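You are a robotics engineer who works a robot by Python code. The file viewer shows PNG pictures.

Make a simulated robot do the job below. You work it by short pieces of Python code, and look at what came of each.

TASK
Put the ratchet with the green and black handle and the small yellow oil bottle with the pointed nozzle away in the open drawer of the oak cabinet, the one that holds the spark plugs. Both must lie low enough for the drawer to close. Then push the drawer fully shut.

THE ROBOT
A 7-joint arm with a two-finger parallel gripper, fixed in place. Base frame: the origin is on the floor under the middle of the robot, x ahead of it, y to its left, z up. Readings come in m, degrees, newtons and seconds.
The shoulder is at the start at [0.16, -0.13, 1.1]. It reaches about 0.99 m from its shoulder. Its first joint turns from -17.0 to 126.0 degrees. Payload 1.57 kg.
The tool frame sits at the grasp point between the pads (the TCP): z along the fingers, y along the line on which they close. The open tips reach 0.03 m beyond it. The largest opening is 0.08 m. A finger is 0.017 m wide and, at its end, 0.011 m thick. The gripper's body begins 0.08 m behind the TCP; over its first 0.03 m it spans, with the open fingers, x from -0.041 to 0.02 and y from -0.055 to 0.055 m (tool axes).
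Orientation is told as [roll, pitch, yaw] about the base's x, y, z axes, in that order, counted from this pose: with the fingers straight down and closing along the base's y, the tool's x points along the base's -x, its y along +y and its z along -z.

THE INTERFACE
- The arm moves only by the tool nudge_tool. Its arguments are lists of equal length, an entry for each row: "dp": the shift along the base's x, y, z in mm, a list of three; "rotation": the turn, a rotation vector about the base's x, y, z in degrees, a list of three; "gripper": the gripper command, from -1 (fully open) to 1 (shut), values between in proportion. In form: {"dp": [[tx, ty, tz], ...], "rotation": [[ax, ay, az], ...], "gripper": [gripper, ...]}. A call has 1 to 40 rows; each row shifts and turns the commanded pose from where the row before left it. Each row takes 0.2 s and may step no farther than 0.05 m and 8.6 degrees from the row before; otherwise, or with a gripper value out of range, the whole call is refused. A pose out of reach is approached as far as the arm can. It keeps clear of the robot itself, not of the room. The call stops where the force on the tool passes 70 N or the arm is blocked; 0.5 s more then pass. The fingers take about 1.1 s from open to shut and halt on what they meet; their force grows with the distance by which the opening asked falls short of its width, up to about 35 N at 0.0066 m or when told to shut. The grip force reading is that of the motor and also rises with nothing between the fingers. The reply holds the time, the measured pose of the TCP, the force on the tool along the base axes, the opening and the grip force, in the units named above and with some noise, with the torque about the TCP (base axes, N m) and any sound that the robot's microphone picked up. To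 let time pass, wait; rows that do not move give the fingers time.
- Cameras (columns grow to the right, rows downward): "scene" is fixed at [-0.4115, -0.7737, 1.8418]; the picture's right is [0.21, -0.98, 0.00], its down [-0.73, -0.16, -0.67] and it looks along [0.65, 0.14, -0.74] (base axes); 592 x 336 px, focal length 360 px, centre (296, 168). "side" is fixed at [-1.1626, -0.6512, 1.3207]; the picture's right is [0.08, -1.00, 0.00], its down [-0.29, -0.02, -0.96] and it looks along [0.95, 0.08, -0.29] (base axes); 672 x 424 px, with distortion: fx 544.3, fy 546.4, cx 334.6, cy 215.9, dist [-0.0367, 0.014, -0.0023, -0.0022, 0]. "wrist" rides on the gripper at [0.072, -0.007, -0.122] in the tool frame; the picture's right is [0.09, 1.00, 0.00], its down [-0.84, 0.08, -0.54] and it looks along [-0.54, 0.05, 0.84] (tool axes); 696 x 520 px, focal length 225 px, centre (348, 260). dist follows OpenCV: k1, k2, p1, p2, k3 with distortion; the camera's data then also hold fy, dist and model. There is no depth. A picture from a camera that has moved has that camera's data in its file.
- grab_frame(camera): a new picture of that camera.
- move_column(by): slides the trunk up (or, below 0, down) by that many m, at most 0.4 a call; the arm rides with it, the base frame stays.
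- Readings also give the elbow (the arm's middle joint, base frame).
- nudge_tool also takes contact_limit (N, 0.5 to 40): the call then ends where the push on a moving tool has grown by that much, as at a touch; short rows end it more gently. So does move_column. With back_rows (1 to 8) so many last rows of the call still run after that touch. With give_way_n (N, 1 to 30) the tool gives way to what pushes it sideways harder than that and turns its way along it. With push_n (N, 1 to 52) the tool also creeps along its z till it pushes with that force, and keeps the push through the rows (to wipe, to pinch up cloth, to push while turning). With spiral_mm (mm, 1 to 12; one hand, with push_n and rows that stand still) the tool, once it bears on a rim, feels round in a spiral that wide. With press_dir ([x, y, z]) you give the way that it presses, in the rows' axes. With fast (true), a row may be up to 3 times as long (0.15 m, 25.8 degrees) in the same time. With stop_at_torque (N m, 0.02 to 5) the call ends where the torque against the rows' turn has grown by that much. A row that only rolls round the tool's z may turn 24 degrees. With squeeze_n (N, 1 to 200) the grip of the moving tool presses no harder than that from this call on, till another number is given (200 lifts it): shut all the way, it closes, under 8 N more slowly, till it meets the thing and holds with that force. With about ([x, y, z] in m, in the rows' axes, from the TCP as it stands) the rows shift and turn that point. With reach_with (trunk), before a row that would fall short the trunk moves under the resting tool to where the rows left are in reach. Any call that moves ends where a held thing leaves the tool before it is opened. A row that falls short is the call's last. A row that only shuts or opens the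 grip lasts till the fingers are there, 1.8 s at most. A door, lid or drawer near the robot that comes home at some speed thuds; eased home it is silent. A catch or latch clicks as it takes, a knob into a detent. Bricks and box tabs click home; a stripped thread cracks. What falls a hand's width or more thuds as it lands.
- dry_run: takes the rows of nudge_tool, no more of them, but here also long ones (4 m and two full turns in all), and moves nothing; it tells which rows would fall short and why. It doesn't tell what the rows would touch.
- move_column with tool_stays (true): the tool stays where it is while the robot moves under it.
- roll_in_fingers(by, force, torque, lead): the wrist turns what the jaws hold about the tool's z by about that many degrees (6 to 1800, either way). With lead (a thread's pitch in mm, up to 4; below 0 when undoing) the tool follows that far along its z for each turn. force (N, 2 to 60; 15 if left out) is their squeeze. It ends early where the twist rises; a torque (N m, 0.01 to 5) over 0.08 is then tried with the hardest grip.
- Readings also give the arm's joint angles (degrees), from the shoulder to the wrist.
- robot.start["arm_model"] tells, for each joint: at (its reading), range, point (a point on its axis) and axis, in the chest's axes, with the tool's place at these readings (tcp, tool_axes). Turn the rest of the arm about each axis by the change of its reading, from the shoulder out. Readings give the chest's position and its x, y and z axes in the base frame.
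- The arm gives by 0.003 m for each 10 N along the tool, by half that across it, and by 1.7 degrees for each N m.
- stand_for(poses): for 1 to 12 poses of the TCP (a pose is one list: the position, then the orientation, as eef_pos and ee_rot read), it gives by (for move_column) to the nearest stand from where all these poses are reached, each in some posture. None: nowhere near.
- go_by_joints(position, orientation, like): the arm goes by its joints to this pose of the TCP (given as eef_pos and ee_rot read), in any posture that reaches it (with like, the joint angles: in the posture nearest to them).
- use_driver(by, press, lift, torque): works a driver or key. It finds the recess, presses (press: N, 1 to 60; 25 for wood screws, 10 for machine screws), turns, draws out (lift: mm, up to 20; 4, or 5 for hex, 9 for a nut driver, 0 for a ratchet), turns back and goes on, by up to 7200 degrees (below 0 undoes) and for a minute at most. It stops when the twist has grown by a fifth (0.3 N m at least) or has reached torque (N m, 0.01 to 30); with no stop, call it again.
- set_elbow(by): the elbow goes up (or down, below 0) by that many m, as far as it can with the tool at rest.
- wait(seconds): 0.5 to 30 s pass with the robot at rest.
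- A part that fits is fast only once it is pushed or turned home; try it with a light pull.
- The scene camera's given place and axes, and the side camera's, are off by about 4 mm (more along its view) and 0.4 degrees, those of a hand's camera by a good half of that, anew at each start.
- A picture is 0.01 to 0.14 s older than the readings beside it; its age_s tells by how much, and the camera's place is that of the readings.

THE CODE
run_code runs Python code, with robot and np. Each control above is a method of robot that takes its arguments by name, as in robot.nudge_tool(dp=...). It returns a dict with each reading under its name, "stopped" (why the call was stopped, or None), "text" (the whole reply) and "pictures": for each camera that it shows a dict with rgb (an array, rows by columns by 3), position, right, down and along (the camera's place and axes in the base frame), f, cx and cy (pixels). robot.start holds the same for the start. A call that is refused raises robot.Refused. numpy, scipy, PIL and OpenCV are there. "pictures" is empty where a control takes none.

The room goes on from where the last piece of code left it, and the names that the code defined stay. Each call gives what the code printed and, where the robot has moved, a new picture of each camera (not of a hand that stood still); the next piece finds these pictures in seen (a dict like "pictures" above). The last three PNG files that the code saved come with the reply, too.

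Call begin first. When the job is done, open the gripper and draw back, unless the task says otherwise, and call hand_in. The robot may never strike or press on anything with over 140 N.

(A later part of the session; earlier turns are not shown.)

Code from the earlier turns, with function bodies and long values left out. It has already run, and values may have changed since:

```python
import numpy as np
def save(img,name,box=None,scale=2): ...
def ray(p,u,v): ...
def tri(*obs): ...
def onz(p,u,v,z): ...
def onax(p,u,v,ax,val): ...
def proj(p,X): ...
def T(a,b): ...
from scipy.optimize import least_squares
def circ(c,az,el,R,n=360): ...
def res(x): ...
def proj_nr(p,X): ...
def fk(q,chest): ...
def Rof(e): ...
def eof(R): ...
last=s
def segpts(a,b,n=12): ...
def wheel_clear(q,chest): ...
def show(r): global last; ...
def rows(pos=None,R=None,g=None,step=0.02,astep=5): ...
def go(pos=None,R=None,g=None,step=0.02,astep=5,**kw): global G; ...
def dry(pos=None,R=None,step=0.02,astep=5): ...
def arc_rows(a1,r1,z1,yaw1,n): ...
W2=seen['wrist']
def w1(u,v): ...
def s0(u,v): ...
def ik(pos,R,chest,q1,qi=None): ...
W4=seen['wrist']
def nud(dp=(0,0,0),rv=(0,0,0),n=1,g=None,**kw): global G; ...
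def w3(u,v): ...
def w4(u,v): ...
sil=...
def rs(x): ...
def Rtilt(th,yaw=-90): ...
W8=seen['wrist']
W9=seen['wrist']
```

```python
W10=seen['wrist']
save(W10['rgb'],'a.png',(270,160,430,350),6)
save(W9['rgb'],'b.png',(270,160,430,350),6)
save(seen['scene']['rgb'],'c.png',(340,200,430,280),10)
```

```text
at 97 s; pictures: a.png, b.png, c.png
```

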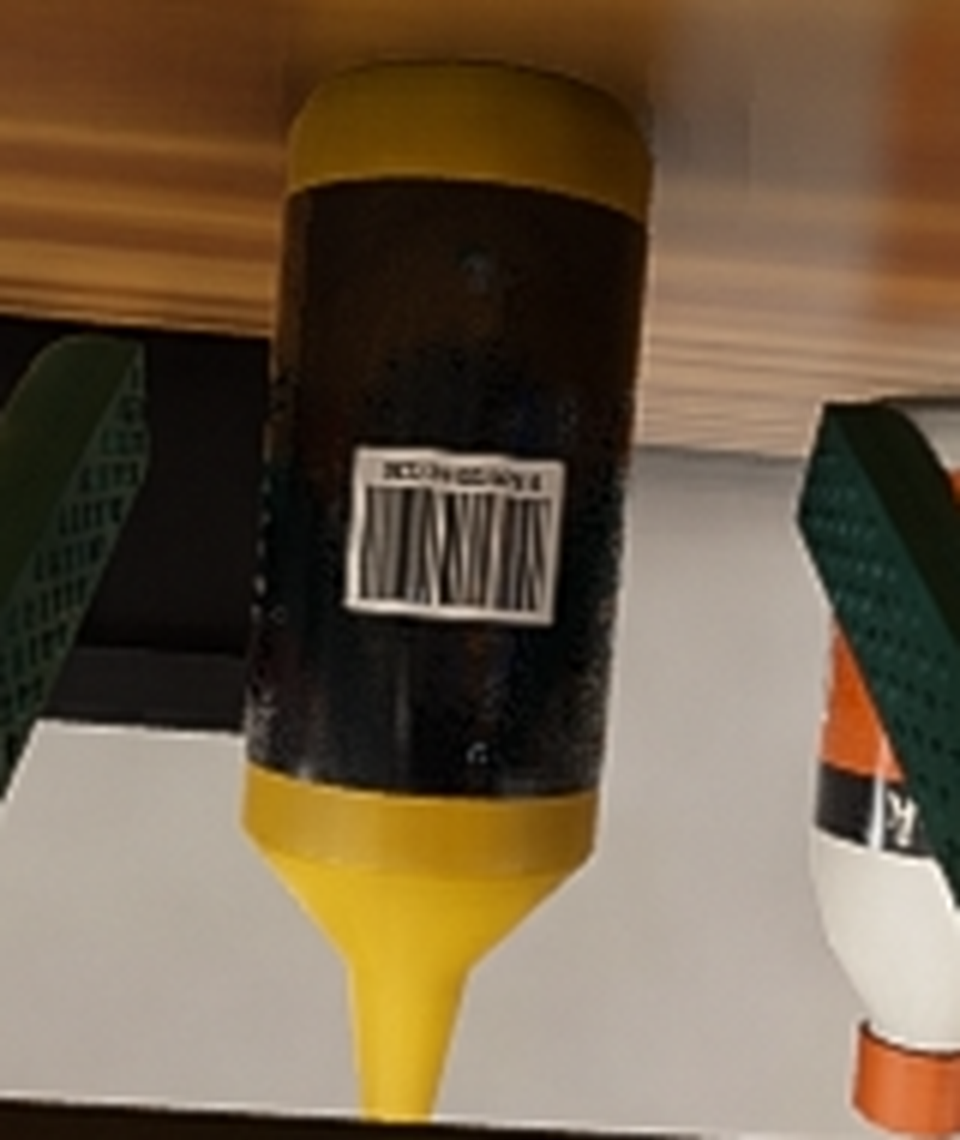

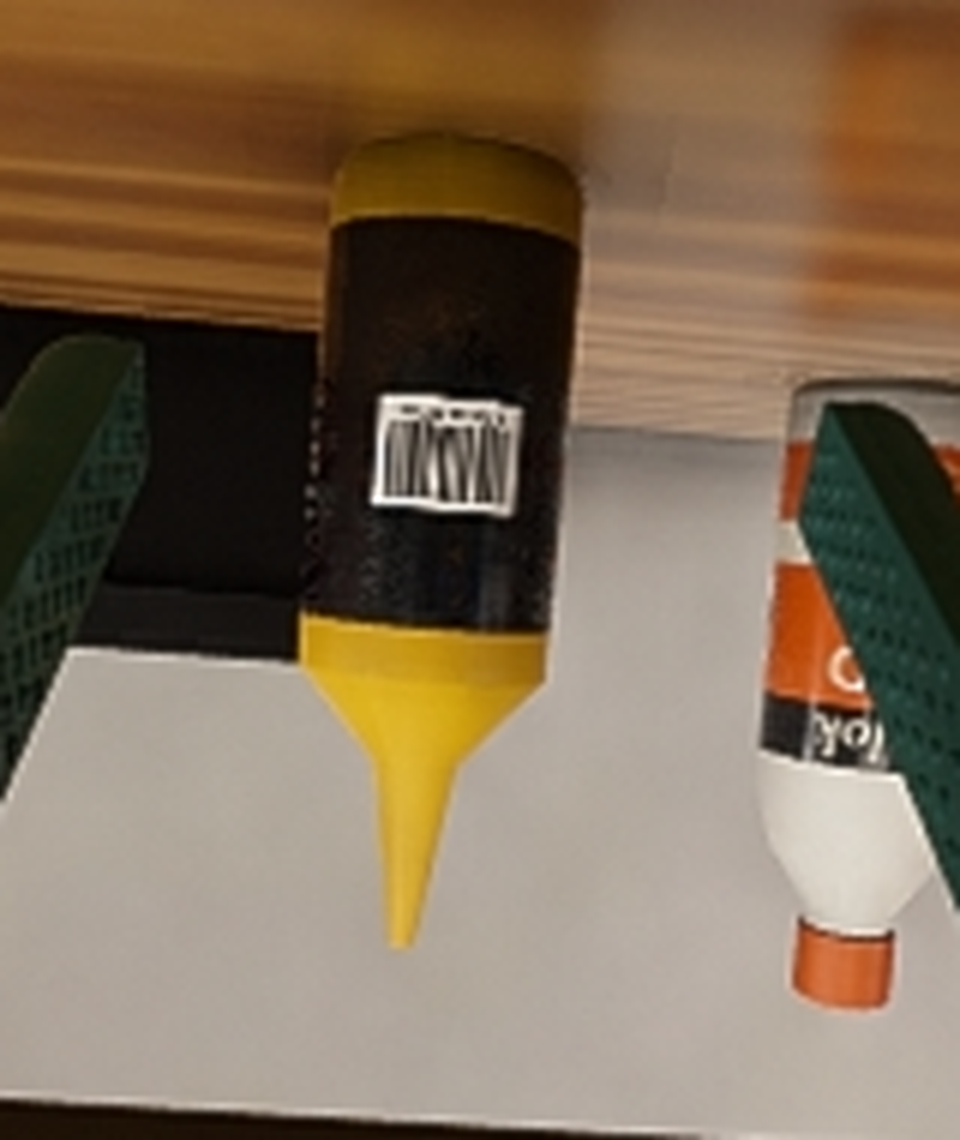

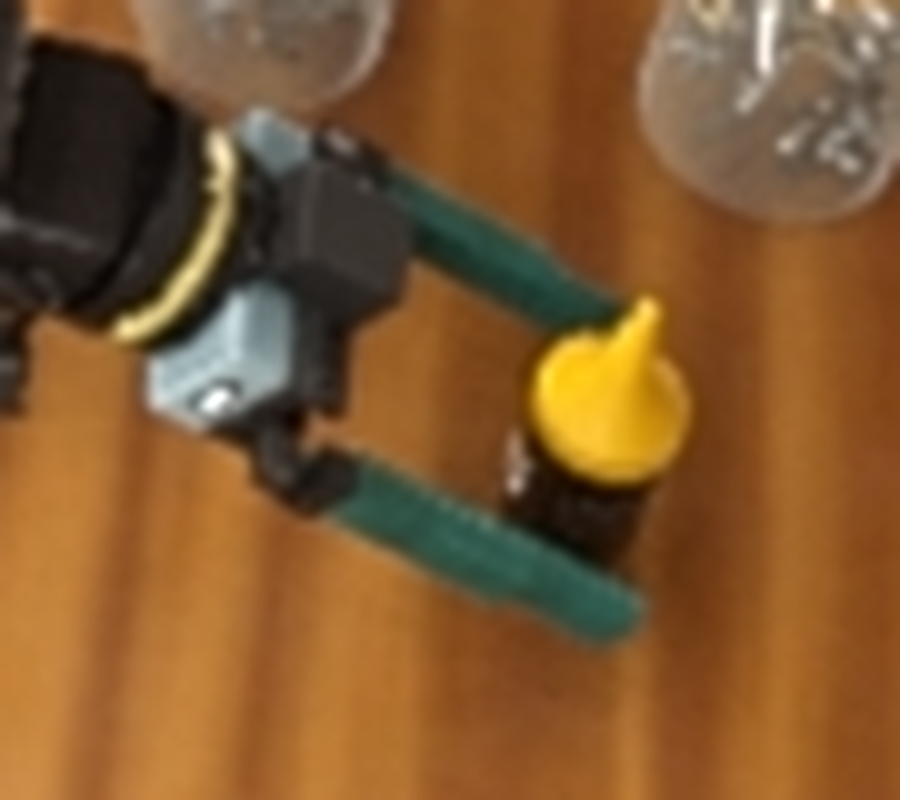

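```python
print(W9['position'],W10['position'],W10['along'])
def w10(u,v): return (W10,270+u/6,160+v/6)
def w9(u,v): return (W9,270+u/6,160+v/6)
sil0=sil[:12]
sil=sil0+[w10(287,192),w10(648,225),w10(246,765),w10(599,792),w9(331,230),w9(580,245),w9(301,615),w9(547,634)]
f=least_squares(rs,[0.147,-0.944,0.019]);print(f.x.round(4),f.fun.round(1))
sil=sil[12:]
f2=least_squares(rs,[0.147,-0.944,0.019]);print(f2.x.round(4),f2.fun.round(1))
print('barcode corners',tri(w10(354,449),w9(379,396)),tri(w10(553,622),w9(514,517)))
print('barcode w/ W4',tri(w10(354,449),w4(409,903)),tri(w10(346,607),w4(433,945)),tri(w10(566,463),w4(476,868)),tri(w10(553,622),w4(504,906)))
r=robot.wait(seconds=0.5);show(r)
Rt=Rof(r['ee_rot']);p=np.array(r['eef_pos'])
for sy in (-1,1):
    for sx in (-1,1):
        X=p+Rt@np.array([sx*0.0065,sy*0.0397,0.03]);print(X.round(4),(proj(W10,X)-[270,160])*6,(proj(seen['scene'],X)-[340,200])*10)
```

```text
[ 0.1401 -0.7247  0.9585] [ 0.1401 -0.7907  0.9465] [ 0.0512 -0.9975  0.0485]
[ 0.1456 -0.9492  0.0201] [-0.4 -0.7 -1.3  0.3  0.7  0.4 -1.3 -1.3 -1.7  0.6  0.8  0.4  1.8 -0.4
  1.6 -0.4  1.6 -1.1  1.8 -1.2]
[ 0.1441 -0.9382  0.0194] [-0.1  0.1 -0.3  0.1  0.1 -0.1  0.3 -0.2]
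barcode corners (array([ 0.134 , -0.9391,  0.9383]), [0.0, 0.0]) (array([ 0.1569, -0.9374,  0.9554]), [0.0003, 0.0003])
barcode w/ W4 (array([ 0.1353, -0.9291,  0.9387]), [0.001, 0.001]) (array([ 0.1353, -0.9293,  0.9549]), [0.0005, 0.0005]) (array([ 0.1566, -0.9312,  0.9382]), [0.0002, 0.0002]) (array([ 0.1563, -0.9295,  0.9548]), [0.0001, 0.0001])
t 97.6 pos [0.1475, -0.9292, 0.9481] rot [-0.2, -60.1, -89.9] F [-0.2, -0.2, -0.2] T [-0.04, -0.02, 0.02] w 0.0794 gf 0.1 stopped None
   q [91.6, 32.2, 0.6, 68.7, 2.4, 19.0, -3.2] elbow [0.1559, -0.3747, 1.09] chest z 0.7694 wheel (0.084, array([ 0.149, -0.629,  1.081]))
    ['mean force: [-0.07, 0.07, 0.12]']
[ 0.1077 -0.9584  0.9388] [145.8 445.2] [618. 607.]
[ 0.1077 -0.9519  0.9276] [141.6 345.6] [586. 622.]
[ 0.1871 -0.9585  0.9387] [783.  497.4] [624. 361.]
[ 0.1871 -0.952   0.9274] [807.  402.6] [593. 377.]
at 98 s; pictures: scene, wrist, side
```

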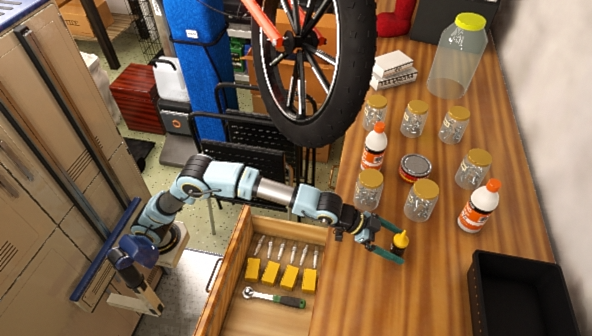

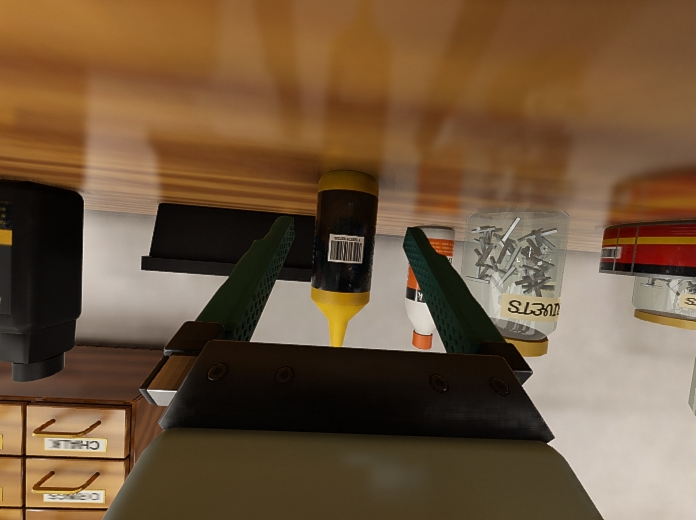

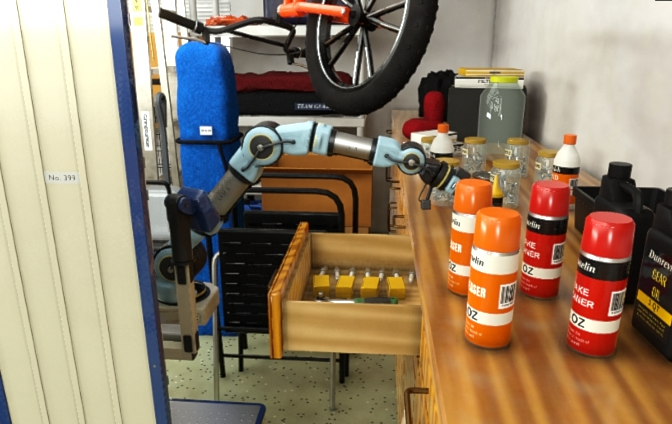

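```python
nud((-2.7,-1.2,0.5),n=2)
nud(g=-0.25,n=3)
nud(g=1,n=5,squeeze_n=15)
nud((0,3,20),n=7)
show(robot.wait(seconds=0.8));
```

```text
t 98.4 pos [0.143, -0.9339, 0.9489] rot [-0.1, -60.1, -89.9] F [0.4, 0.8, -0.2] T [0.01, 0.0, -0.01] w 0.0794 gf 0.2 stopped None
   q [92.1, 32.5, 1.0, 68.1, 2.6, 19.2, -3.6] elbow [0.1544, -0.3803, 1.0908] chest z 0.7694 wheel (0.085, array([ 0.147, -0.631,  1.081]))
    ["joints allow a turn about the tool's z of: [210.0, -210.0]"]
t 99.6 pos [0.143, -0.9335, 0.949] rot [-0.1, -60.1, -89.9] F [0.0, -1.2, 0.9] T [-0.02, 0.0, -0.02] w 0.0496 gf 0.0 stopped None
   q [92.1, 32.5, 1.0, 68.2, 2.6, 19.3, -3.6] elbow [0.1513, -0.3781, 1.089] chest z 0.7694 wheel (0.086, array([ 0.147, -0.631,  1.081]))
    ['mean force: [-0.05, -0.37, 0.14]', "joints allow a turn about the tool's z of: [210.0, -210.0]"]
t 101.6 pos [0.1431, -0.934, 0.949] rot [-0.3, -60.0, -89.7] F [-0.6, -0.4, -0.1] T [-0.02, 0.0, 0.01] w 0.0376 gf 13.4 stopped None
   q [92.0, 32.6, 0.9, 67.9, 2.5, 19.5, -3.5] elbow [0.1512, -0.3812, 1.091] chest z 0.7694 wheel (0.085, array([ 0.147, -0.631,  1.081]))
    ['mean force: [-0.04, -0.06, -0.15]', "joints allow a turn about the tool's z of: [210.0, -210.0]"]
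t 103.3 pos [0.1442, -0.9297, 0.9687] rot [-0.2, -59.9, -89.9] F [-0.3, -0.1, -1.5] T [0.01, -0.04, -0.01] w 0.0376 gf 13.0 stopped None
   q [92.0, 31.8, 0.7, 65.9, 2.5, 22.4, -3.5] elbow [0.1507, -0.3757, 1.0897] chest z 0.7694 wheel (0.075, array([ 0.146, -0.627,  1.097]))
    ["joints allow a turn about the tool's z of: [210.0, -210.0]"]
t 104.1 pos [0.1443, -0.9299, 0.9685] rot [-0.2, -59.9, -89.9] F [-0.3, -0.1, -1.3] T [-0.02, 0.01, 0.03] w 0.0376 gf 13.8 stopped None
   q [92.0, 31.9, 0.7, 65.9, 2.5, 22.3, -3.5] elbow [0.1507, -0.3757, 1.0897] chest z 0.7694 wheel (0.076, array([ 0.146, -0.627,  1.096]))
    ['mean force: [0.11, 0.08, -1.16]']
at 104 s; pictures: scene, wrist, side
```

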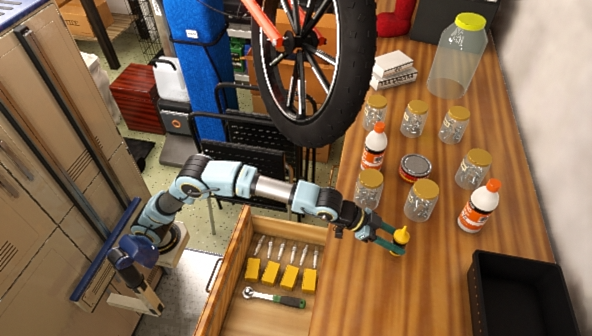

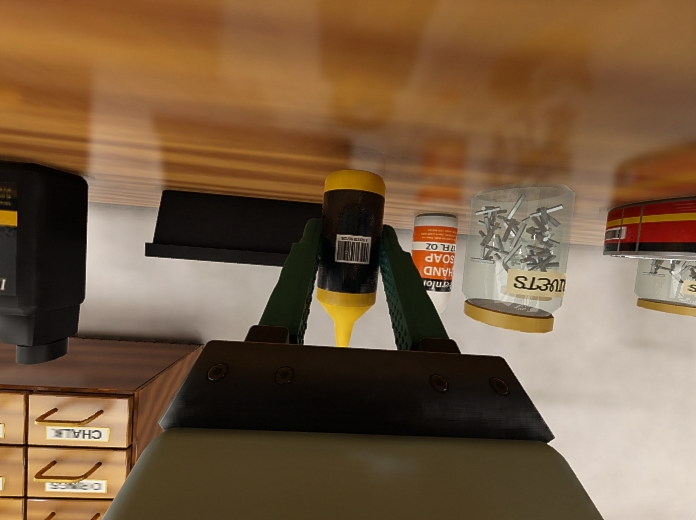

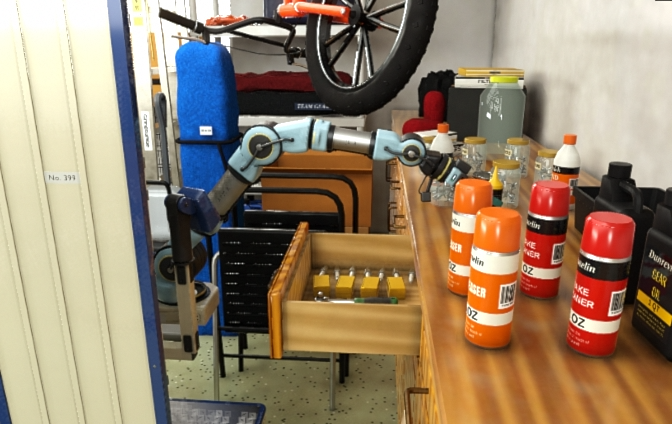

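```python
go([0.07,-0.77,0.985],Rtilt(42),step=0.01,astep=2)
go([-0.06,-0.61,0.95],Rtilt(10),step=0.01,astep=2);
```

```text
t 108.2 pos [0.0702, -0.7706, 0.9856] rot [-0.3, -42.0, -90.0] F [0.2, -0.7, -1.1] T [-0.01, -0.01, 0.0] w 0.0376 gf 13.5 stopped None
   q [104.6, 14.3, 5.6, 81.7, 7.1, 42.6, -12.9] elbow [0.1291, -0.2621, 1.1541] chest z 0.7691 wheel (0.106, array([ 0.072, -0.62 ,  1.152]))
    ["joints allow a turn about the tool's z of: [200.0, -160.0]"]
t 113.0 pos [-0.0598, -0.6105, 0.9521] rot [0.2, -10.4, -90.1] F [-0.3, -0.1, -1.5] T [-0.02, 0.01, 0.02] w 0.0376 gf 13.3 stopped None
   q [112.7, 13.5, -5.1, 79.6, 6.3, 77.9, -28.3] elbow [0.1069, -0.2512, 1.1516] chest z 0.7698 wheel (0.231, array([-0.04 , -0.529,  1.175]))
    ["joints allow a turn about the tool's z of: [210.0, -140.0]"]
at 113 s; pictures: scene, wrist, side
```

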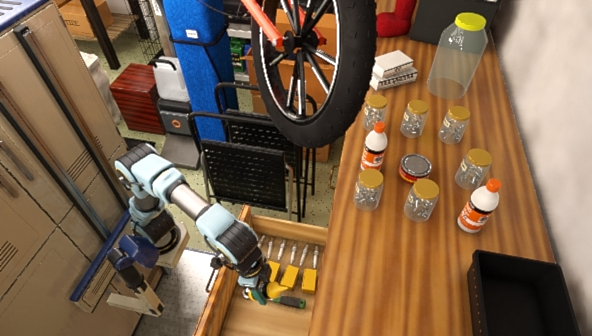

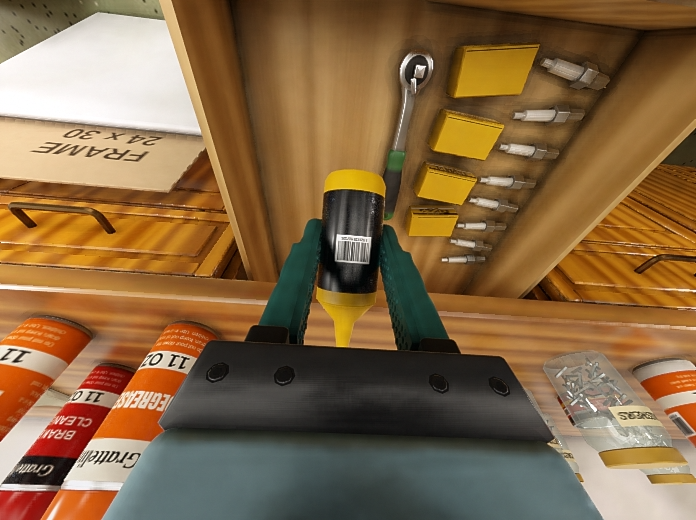

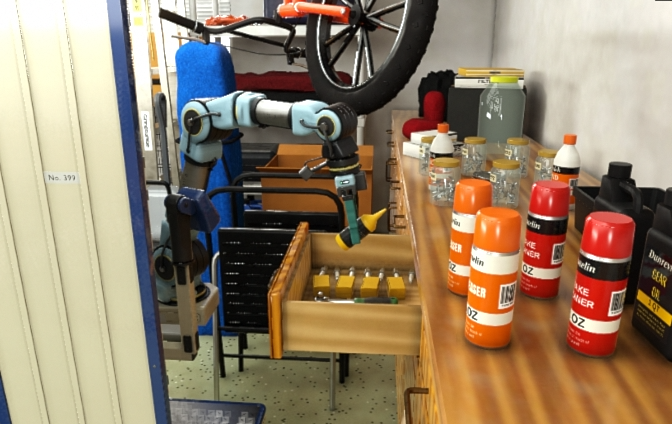

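```python
show(robot.move_column(by=0.06,tool_stays=True))
dry([-0.085,-0.57,0.85],Rtilt(-29))
go([-0.085,-0.57,0.85],Rtilt(-29),step=0.008,astep=2);
```

```text
t 114.7 pos [-0.0585, -0.6093, 0.9501] rot [0.2, -10.4, -90.1] F [-0.7, -0.3, -0.9] T [0.02, 0.01, 0.0] w 0.0376 gf 13.5 stopped None
   q [110.5, 13.8, -7.6, 88.8, 7.3, 68.4, -29.8] elbow [0.1065, -0.2533, 1.2121] chest z 0.8291 wheel (0.229, array([-0.031, -0.513,  1.187]))
every row is in reach
t 119.1 pos [-0.0847, -0.5699, 0.8514] rot [0.0, 29.0, -89.8] F [-0.3, 0.2, -0.8] T [0.03, 0.01, 0.0] w 0.0376 gf 13.2 stopped None
   q [106.9, 33.8, -11.3, 78.4, -6.9, 94.2, -26.9] elbow [0.0795, -0.3722, 1.1442] chest z 0.8291 wheel (0.213, array([ 0.023, -0.482,  1.137]))
    ["joints allow a turn about the tool's z of: [250.0, -150.0]"]
at 119 s; pictures: scene, wrist, side
```

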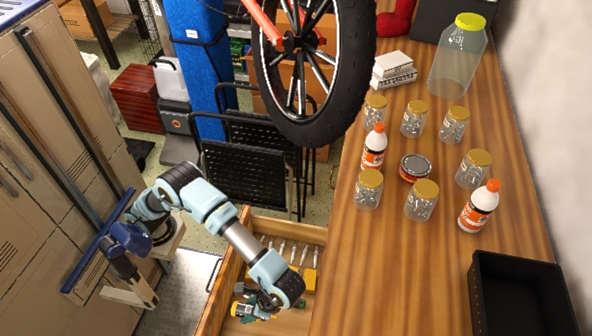

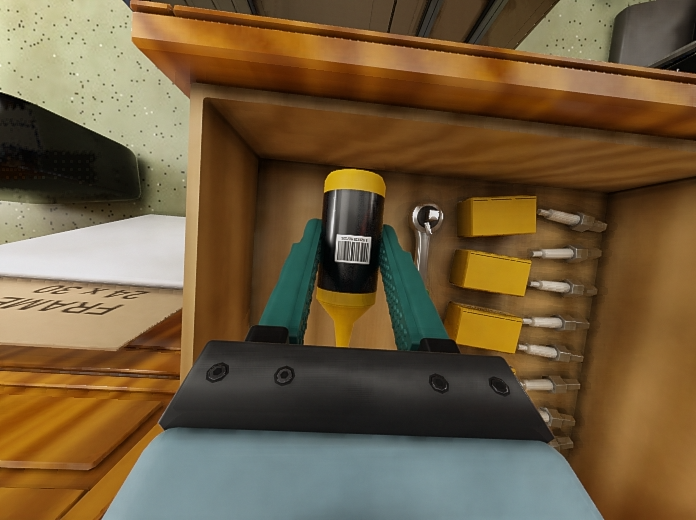

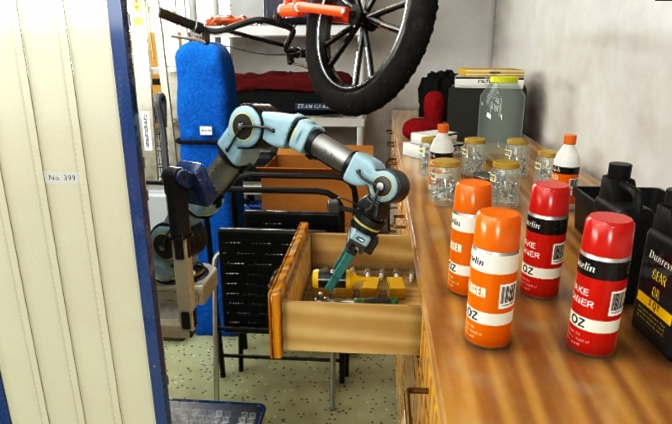

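```python
go([-0.083,-0.567,0.785],Rtilt(-30),step=0.005,contact_limit=4)
if not last['stopped']: go([-0.083,-0.567,0.755],Rtilt(-30),step=0.0012,contact_limit=2.5)
show(robot.wait(seconds=0.6));
```

```text
t 122.3 pos [-0.0844, -0.5661, 0.7836] rot [-0.2, 30.1, -89.9] F [-0.2, 0.1, -1.2] T [0.02, 0.03, 0.03] w 0.0376 gf 12.8 stopped None
   q [106.5, 37.3, -11.5, 83.9, -6.6, 86.2, -25.4] elbow [0.0746, -0.3916, 1.127] chest z 0.8291 wheel (0.218, array([ 0.019, -0.498,  1.102]))
    ["joints allow a turn about the tool's z of: [250.0, -150.0]"]
t 127.2 pos [-0.0826, -0.5659, 0.7634] rot [0.3, 30.1, -90.1] F [0.2, -0.5, -0.9] T [-0.05, 0.0, -0.03] w 0.0376 gf 13.4 stopped stopped in row 22: the force on the tool changed by as much as was asked; the commanded pose now lies on the row's line, as far along as the tool got
   q [106.6, 38.8, -11.4, 84.9, -5.8, 84.1, -25.0] elbow [0.0705, -0.3993, 1.1196] chest z 0.8291 wheel (0.221, array([ 0.026, -0.485,  1.095]))
    ["joints allow a turn about the tool's z of: [250.0, -150.0]", "stopped in row 22: the force on the tool changed by as much as was asked; the commanded pose now lies on the row's line, as far along as the tool got"]
t 127.8 pos [-0.0827, -0.5659, 0.7634] rot [0.3, 30.1, -90.1] F [0.4, -0.2, -0.7] T [-0.04, -0.03, 0.0] w 0.0376 gf 13.8 stopped None
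   q [106.6, 38.8, -11.4, 84.9, -5.8, 84.1, -25.0] elbow [0.0724, -0.3998, 1.1193] chest z 0.8291 wheel (0.221, array([ 0.026, -0.485,  1.095]))
    ['mean force: [0.44, -0.27, -0.78]']
at 128 s; pictures: scene, wrist, side
```

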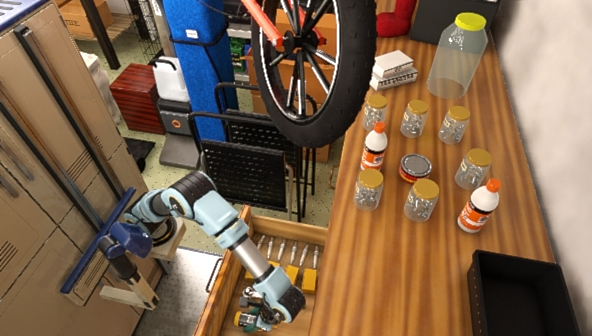

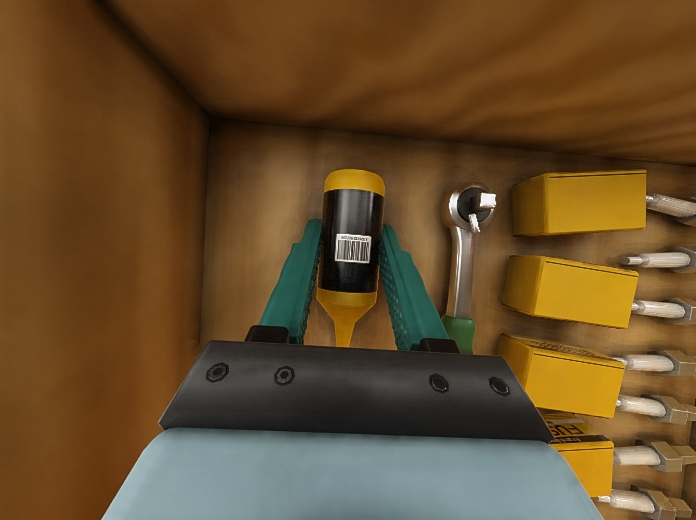

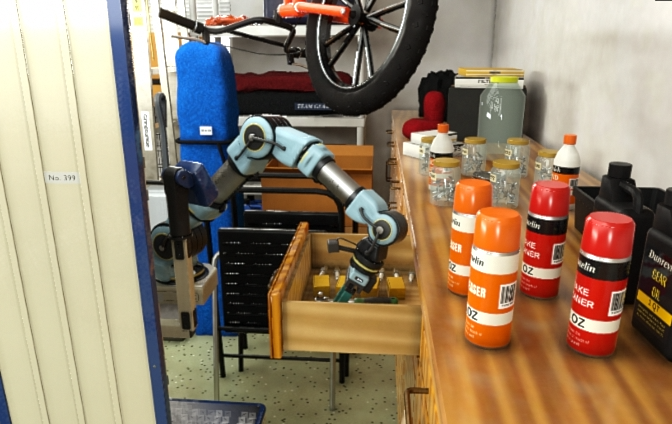

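```python
nud(g=-0.1,n=3)
nud(g=-0.35,n=4)
show(robot.wait(seconds=0.8))
go([-0.083,-0.566,0.82],Rtilt(-30),step=0.005)
go([-0.07,-0.575,0.91],Rtilt(-5),step=0.01,astep=3);
```

```text
t 128.7 pos [-0.0829, -0.5657, 0.7632] rot [0.3, 30.1, -90.1] F [0.4, 0.1, -0.2] T [0.01, 0.05, -0.02] w 0.0435 gf 0.1 stopped None
   q [106.6, 38.9, -11.4, 84.9, -5.8, 84.1, -25.0] elbow [0.0704, -0.3997, 1.1193] chest z 0.8291 wheel (0.222, array([ 0.026, -0.485,  1.094]))
    ['mean force: [-0.09, 0.38, -0.06]', "joints allow a turn about the tool's z of: [250.0, -150.0]"]
t 129.9 pos [-0.0829, -0.5661, 0.7635] rot [0.3, 30.2, -90.2] F [0.4, -0.7, 0.9] T [0.01, -0.01, 0.0] w 0.0534 gf 0.0 stopped None
   q [106.5, 38.9, -11.4, 84.8, -5.8, 84.2, -25.0] elbow [0.0704, -0.3997, 1.1193] chest z 0.8291 wheel (0.221, array([ 0.027, -0.486,  1.095]))
    ['mean force: [0.0, 0.01, 0.28]', "joints allow a turn about the tool's z of: [250.0, -150.0]"]
t 130.7 pos [-0.0828, -0.5661, 0.7636] rot [0.3, 30.2, -90.2] F [0.3, 0.2, 0.4] T [0.01, 0.0, 0.0] w 0.0534 gf 0.1 stopped None
   q [106.5, 38.9, -11.4, 84.8, -5.8, 84.2, -25.0] elbow [0.0704, -0.3997, 1.1193] chest z 0.8291 wheel (0.221, array([ 0.027, -0.486,  1.095]))
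    ['mean force: [0.13, 0.16, 0.17]']
t 133.7 pos [-0.0833, -0.5671, 0.8197] rot [0.0, 29.5, -89.9] F [-0.8, -0.9, 0.1] T [0.01, 0.02, 0.02] w 0.0534 gf 0.0 stopped None
   q [106.1, 35.0, -12.0, 81.7, -6.5, 90.3, -26.3] elbow [0.08, -0.38, 1.1371] chest z 0.8291 wheel (0.213, array([ 0.024, -0.488,  1.122]))
    ["joints allow a turn about the tool's z of: [250.0, -150.0]"]
t 136.3 pos [-0.0694, -0.5749, 0.9073] rot [-0.1, 5.3, -89.7] F [0.6, 0.5, 0.7] T [-0.02, 0.02, 0.02] w 0.0534 gf 0.1 stopped None
   q [107.8, 19.0, -11.0, 88.2, 0.9, 77.9, -28.9] elbow [0.1029, -0.2864, 1.1994] chest z 0.8291 wheel (0.227, array([-0.019, -0.506,  1.164]))
    ["joints allow a turn about the tool's z of: [250.0, -150.0]"]
at 136 s; pictures: scene, wrist, side
```

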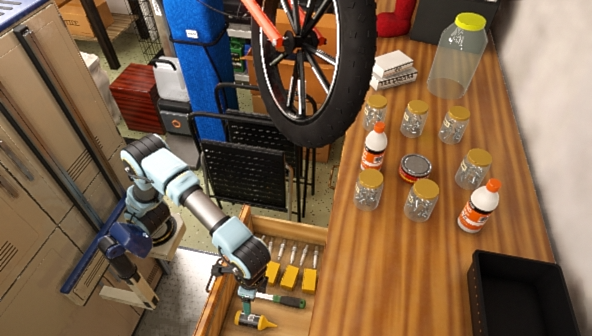

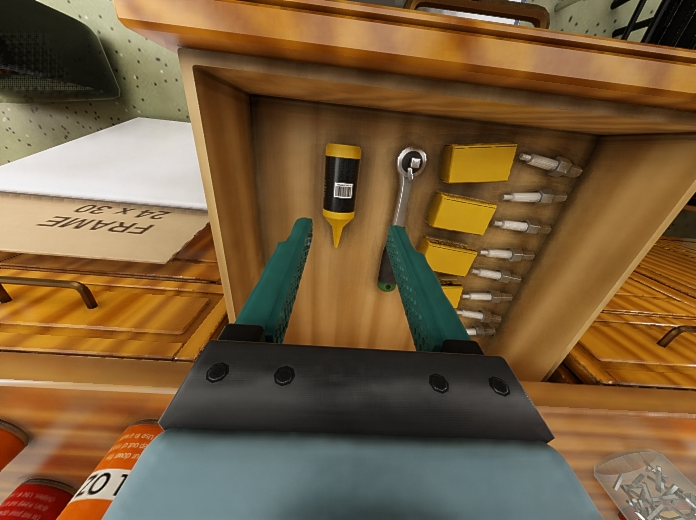

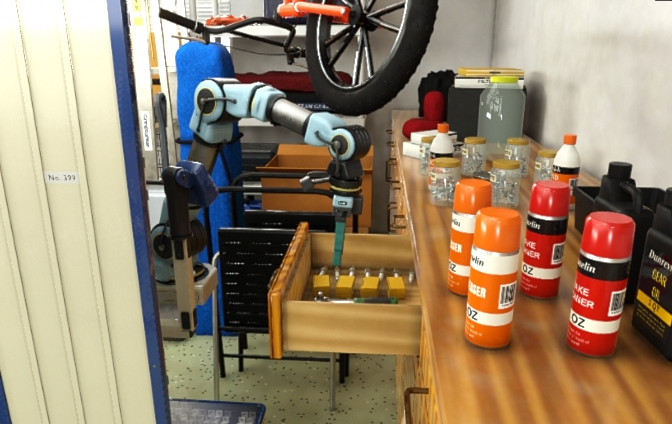

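```python
W11=seen['wrist']
go([-0.05,-0.56,0.95],Rtilt(0),g=1,step=0.012)
show(robot.move_column(by=0.08,tool_stays=True))
for p_,th in [([0.03,-0.40,0.95],22),([0.03,-0.41,0.845],25)]:
    q,e=ik(np.array(p_),Rtilt(th),last['chest position'],110);print(q,e,fk(q,last['chest position'])[0][3].round(2))
dry([0.03,-0.41,0.95],Rtilt(20))
```

```text
t 138.4 pos [-0.0495, -0.5599, 0.9502] rot [0.0, -0.3, -90.0] F [0.7, 0.5, -0.2] T [-0.02, 0.0, 0.01] w 0.0131 gf 0.0 stopped None
   q [106.9, 12.0, -11.0, 90.8, 2.4, 77.2, -28.0] elbow [0.1195, -0.2409, 1.2158] chest z 0.8291 wheel (0.224, array([-0.031, -0.523,  1.185]))
    ["joints allow a turn about the tool's z of: [210.0, -140.0]"]
t 140.3 pos [-0.0493, -0.5601, 0.9501] rot [0.0, -0.2, -90.0] F [0.4, 0.0, -0.4] T [0.0, 0.0, 0.0] w 0.0002 gf 27.3 stopped None
   q [108.1, 14.5, -9.5, 100.4, 2.7, 65.3, -28.2] elbow [0.1133, -0.2603, 1.2882] chest z 0.9077 wheel (0.221, array([-0.021, -0.507,  1.202]))
[110.  -18.  -11.8 138.2  11.8  42.6 -39.4] 9.7 [ 0.18 -0.04  1.3 ]
[110.   -6.7 -14.1 147.   30.6  24.2 -60.9] 12.2 [ 0.15 -0.12  1.31]
every row is in reach
at 140 s; pictures: scene, wrist, side
```

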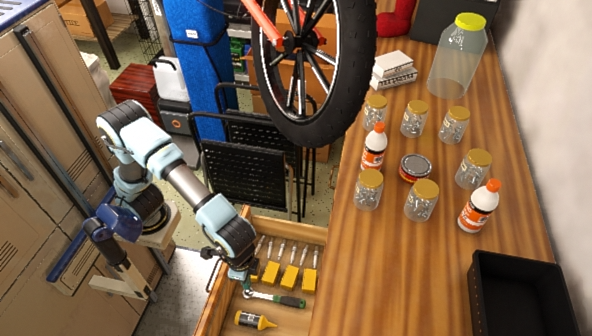

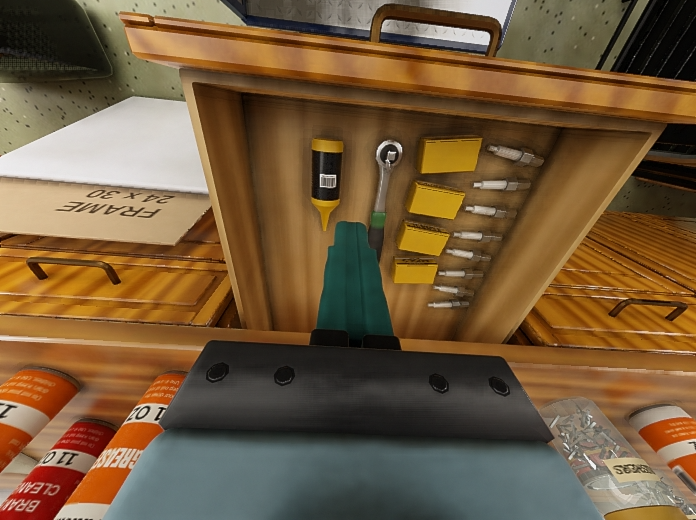

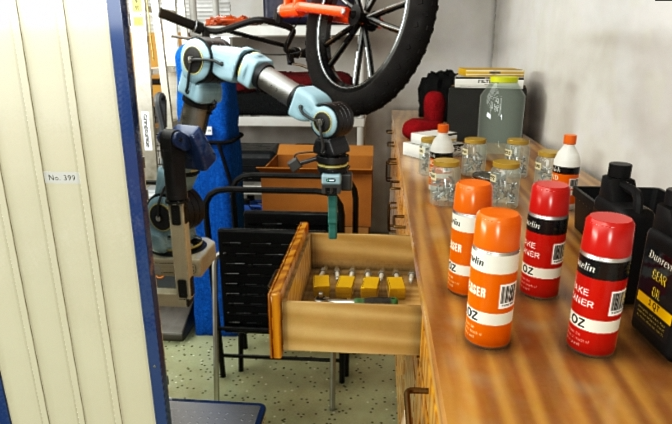

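```python
dry([0.022,-0.418,0.95],Rtilt(12))
go([0.022,-0.418,0.95],Rtilt(12),step=0.01,astep=2)
dry([0.022,-0.418,0.846],Rtilt(12))
```

```text
every row is in reach
t 144.0 pos [0.0214, -0.4186, 0.9503] rot [0.1, -11.7, -90.2] F [0.1, 0.6, 0.7] T [-0.03, 0.0, 0.03] w 0.0002 gf 27.9 stopped None
   q [106.9, -13.2, -10.7, 131.9, 3.9, 50.6, -29.5] elbow [0.1687, -0.0766, 1.3104] chest z 0.9077 wheel (0.277, array([ 0.022, -0.378,  1.145]))
    ["joints allow a turn about the tool's z of: [200.0, -140.0]"]
every row is in reach
at 144 s; pictures: scene, wrist, side
```

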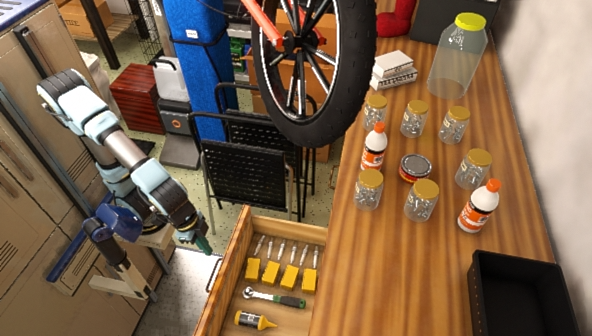

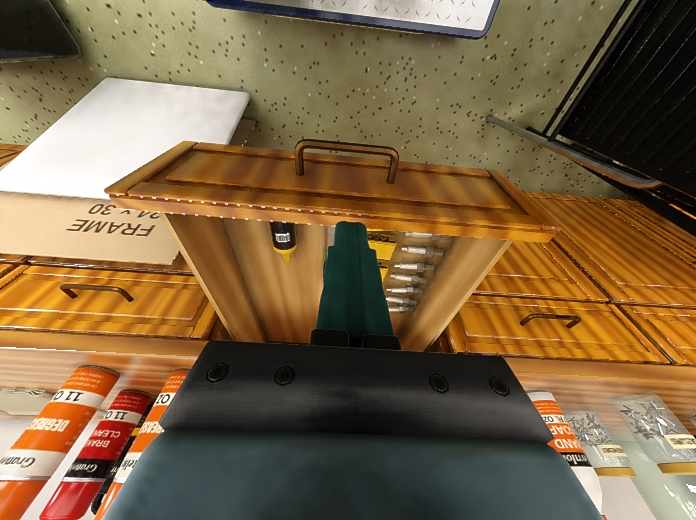

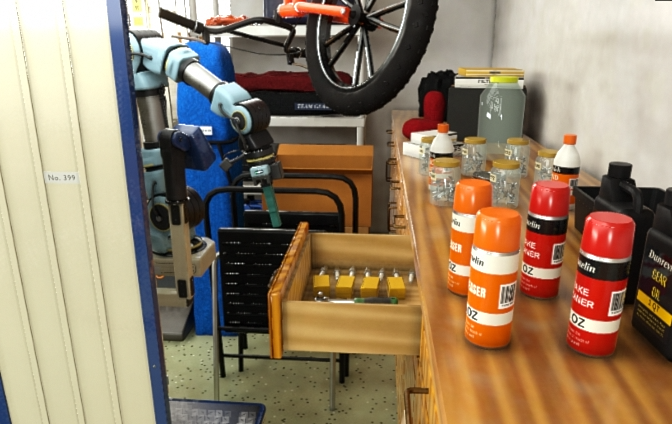

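```python
W12=seen['wrist']
print('neighbour handle feet',tri((W2,577,276),(W12,523,323)),tri((W2,638,281),(W12,570,326)),tri((W2,63,237),(W12,131,300)))
print('own handle feet',tri(w1(667,212),(W12,300,174)),tri(w1(900,238),(W12,391,182)))
go([0.022,-0.418,0.845],Rtilt(12),step=0.005,contact_limit=4)
if not last['stopped']: go([0.022,-0.45,0.845],Rtilt(12),step=0.0015,contact_limit=3)
show(robot.wait(seconds=0.5));
```

```text
neighbour handle feet (array([ 0.4463, -0.7472,  0.7861]), [0.0009, 0.0009]) (array([ 0.5589, -0.7471,  0.7866]), [0.0016, 0.0016]) (array([-0.4001, -0.7451,  0.7926]), [0.0001, 0.0001])
own handle feet (array([-0.0361, -0.4445,  0.7936]), [0.0003, 0.0003]) (array([ 0.0742, -0.4451,  0.7912]), [0.0004, 0.0004])
t 148.7 pos [0.0233, -0.4186, 0.8449] rot [0.2, -12.0, -90.1] F [0.0, -0.4, 0.4] T [-0.01, 0.03, 0.0] w 0.0002 gf 27.4 stopped None
   q [104.9, -3.2, -14.4, 142.8, 10.4, 30.3, -38.0] elbow [0.1478, -0.1413, 1.3108] chest z 0.9077 wheel (0.298, array([ 0.036, -0.346,  1.099]))
    ["joints allow a turn about the tool's z of: [210.0, -130.0]"]
t 152.0 pos [0.0222, -0.4374, 0.8451] rot [0.2, -12.0, -90.1] F [0.3, 0.6, -0.7] T [-0.02, 0.01, 0.03] w 0.0002 gf 26.9 stopped stopped in row 14: the force on the tool changed by as much as was asked; the commanded pose now lies on the row's line, as far along as the tool got
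   q [104.0, -0.9, -14.0, 140.4, 11.1, 30.4, -37.2] elbow [0.143, -0.1569, 1.3089] chest z 0.9077 wheel (0.287, array([ 0.035, -0.364,  1.099]))
    ["joints allow a turn about the tool's z of: [210.0, -130.0]", "stopped in row 14: the force on the tool changed by as much as was asked; the commanded pose now lies on the row's line, as far along as the tool got"]
t 152.5 pos [0.0222, -0.4373, 0.8451] rot [0.2, -12.0, -90.1] F [0.2, 0.0, -0.2] T [0.01, 0.01, 0.0] w 0.0002 gf 27.6 stopped None
   q [104.0, -0.9, -14.0, 140.4, 11.1, 30.4, -37.2] elbow [0.143, -0.1569, 1.3089] chest z 0.9077 wheel (0.287, array([ 0.035, -0.364,  1.099]))
    ['mean force: [0.31, 0.3, -0.12]']
at 153 s; pictures: scene, wrist, side
```

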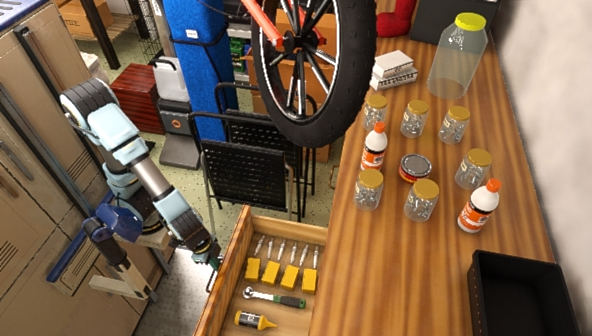

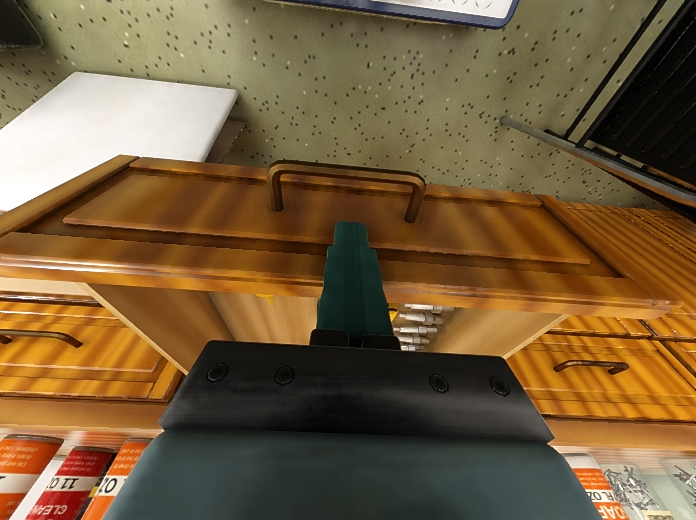

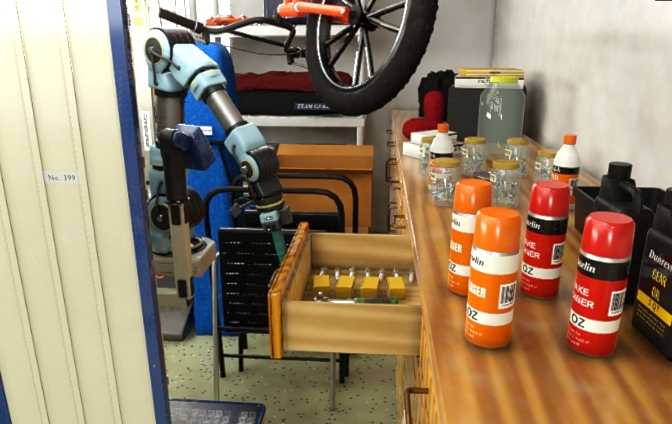

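```python
TIP=np.array([-0.0065,0,0.03])
def tip(): return (np.array(last['eef_pos'])+Rof(last['ee_rot'])@TIP).round(4)
print(tip())
def push(y,th,lim,step=0.004,z=0.814):
    R=Rtilt(th);go(np.array([0.022,y,z])-R@TIP,R,step=step,astep=1.5,contact_limit=lim);print('tip',tip())
push(-0.48,17,20,step=0.002)
if not last['stopped']: push(-0.57,33,20)
```

```text
[ 0.0223 -0.4499  0.8171]
t 155.9 pos [0.0211, -0.4631, 0.8421] rot [0.1, -16.9, -90.0] F [1.4, 4.5, 0.9] T [0.11, -0.05, 0.0] w 0.0002 gf 27.3 stopped None
   q [103.7, 1.1, -14.0, 140.2, 19.5, 25.0, -44.4] elbow [0.1402, -0.171, 1.3111] chest z 0.9077 wheel (0.284, array([ 0.041, -0.36 ,  1.108]))
    ["joints allow a turn about the tool's z of: [210.0, -130.0]"]
tip [ 0.0212 -0.478   0.8153]
t 160.8 pos [0.0218, -0.5479, 0.8332] rot [-0.3, -32.8, -90.0] F [-0.5, 3.9, 0.4] T [0.13, 0.0, 0.03] w 0.0002 gf 27.4 stopped None
   q [113.4, 8.5, -1.5, 138.3, 78.9, 13.3, -99.6] elbow [0.1206, -0.2202, 1.3018] chest z 0.9077 wheel (0.268, array([ 0.049, -0.372,  1.116]))
    ["joints allow a turn about the tool's z of: [270.0, -70.0]"]
tip [ 0.0216 -0.5696  0.8115]
at 161 s; pictures: scene, wrist, side
```

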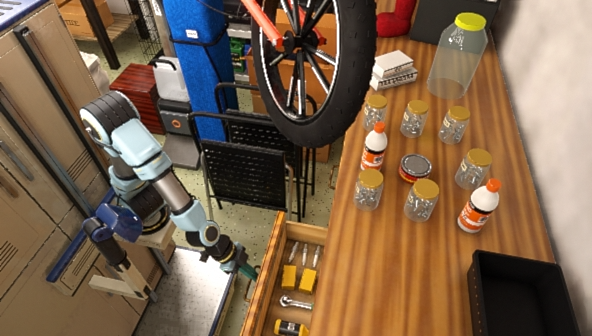

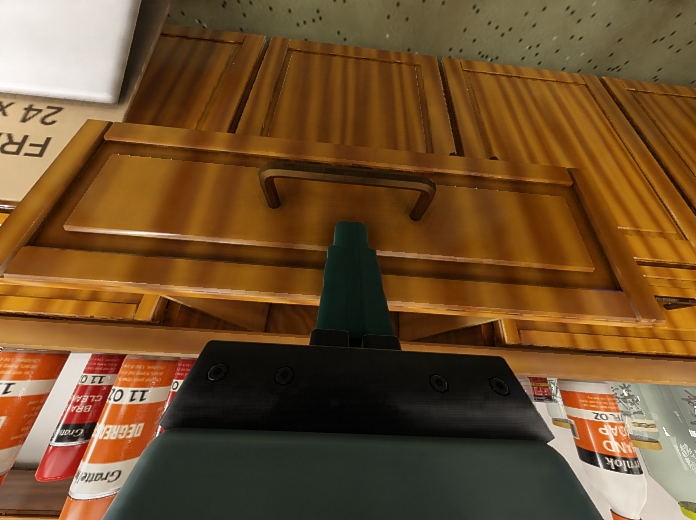

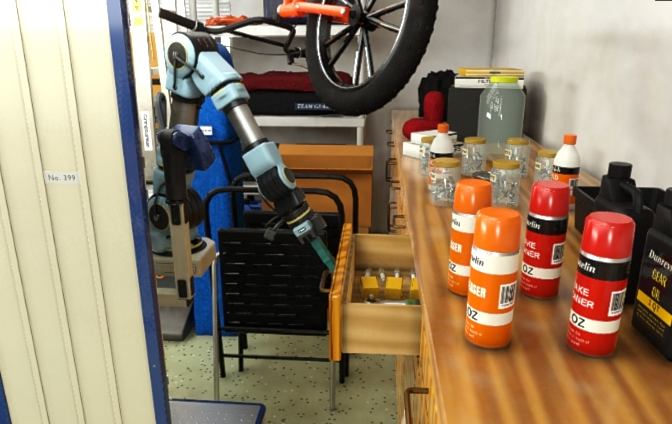

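```python
push(-0.65,34,15)
if not last['stopped']: push(-0.72,38,15)
```

```text
t 165.2 pos [0.0217, -0.6273, 0.8342] rot [0.2, -33.9, -90.3] F [-1.1, 5.0, 0.1] T [0.12, 0.02, -0.02] w 0.0002 gf 27.4 stopped None
   q [104.7, 16.5, -6.6, 126.8, 71.6, 13.9, -87.6] elbow [0.1175, -0.2759, 1.2832] chest z 0.9077 wheel (0.225, array([ 0.053, -0.429,  1.127]))
    ["joints allow a turn about the tool's z of: [260.0, -100.0]"]
tip [ 0.0217 -0.6494  0.8129]
t 169.3 pos [0.0215, -0.6967, 0.8356] rot [-0.1, -38.0, -89.7] F [1.0, 5.6, -1.1] T [0.12, -0.05, 0.02] w 0.0002 gf 27.8 stopped None
   q [105.9, 23.0, -2.5, 117.8, 77.8, 12.2, -91.7] elbow [0.1064, -0.3167, 1.2631] chest z 0.9076 wheel (0.2, array([ 0.054, -0.465,  1.131]))
    ["joints allow a turn about the tool's z of: [270.0, -110.0]"]
tip [ 0.0216 -0.7203  0.816 ]
at 169 s; pictures: scene, wrist, side
```

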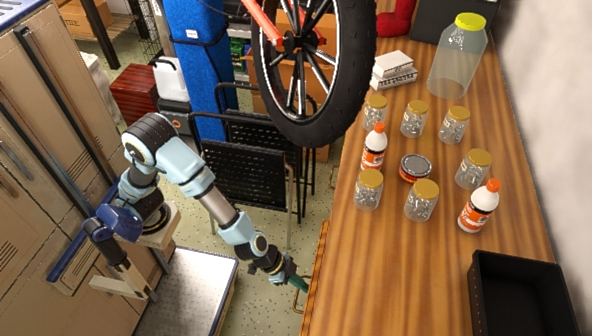

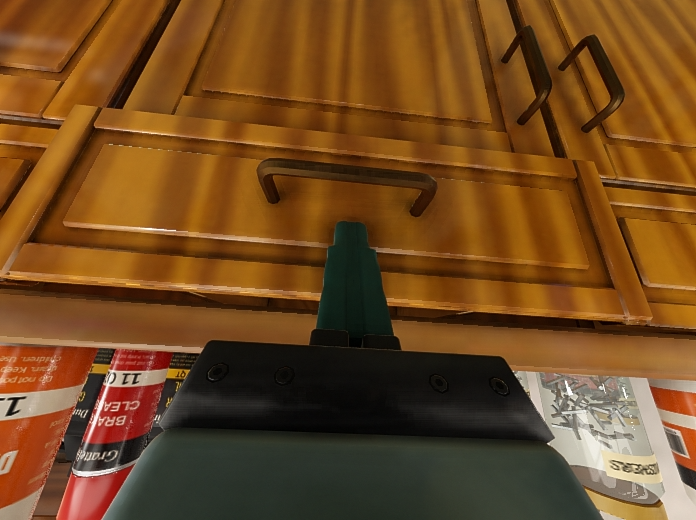

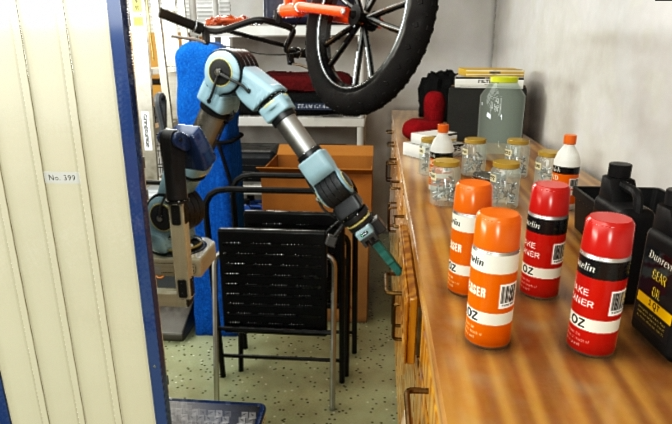

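```python
push(-0.765,38,9,step=0.0013)
show(robot.wait(seconds=0.6));print(tip())
```

```text
t 175.0 pos [0.0205, -0.7265, 0.8331] rot [-0.1, -38.2, -89.7] F [0.7, 1.0, 0.3] T [0.02, -0.03, -0.03] w 0.0002 gf 27.3 stopped stopped in row 26: the force on the tool changed by as much as was asked; the commanded pose now lies on the row's line, as far along as the tool got
   q [102.7, 26.1, -5.3, 112.7, 72.6, 13.2, -84.8] elbow [0.1107, -0.3371, 1.2513] chest z 0.9076 wheel (0.185, array([ 0.061, -0.477,  1.143]))
    ["joints allow a turn about the tool's z of: [260.0, -150.0]", "stopped in row 26: the force on the tool changed by as much as was asked; the commanded pose now lies on the row's line, as far along as the tool got"]
tip [ 0.0206 -0.7502  0.8135]
t 175.6 pos [0.0204, -0.7265, 0.8331] rot [-0.1, -38.2, -89.7] F [0.7, 1.6, 0.0] T [0.01, 0.0, -0.01] w 0.0002 gf 27.5 stopped None
   q [102.7, 26.1, -5.2, 112.7, 72.6, 13.2, -84.8] elbow [0.1107, -0.3371, 1.2513] chest z 0.9076 wheel (0.185, array([ 0.062, -0.477,  1.143]))
    ['mean force: [0.57, 1.01, 0.51]']
[ 0.0205 -0.7502  0.8135]
at 176 s; pictures: scene, wrist, side
```

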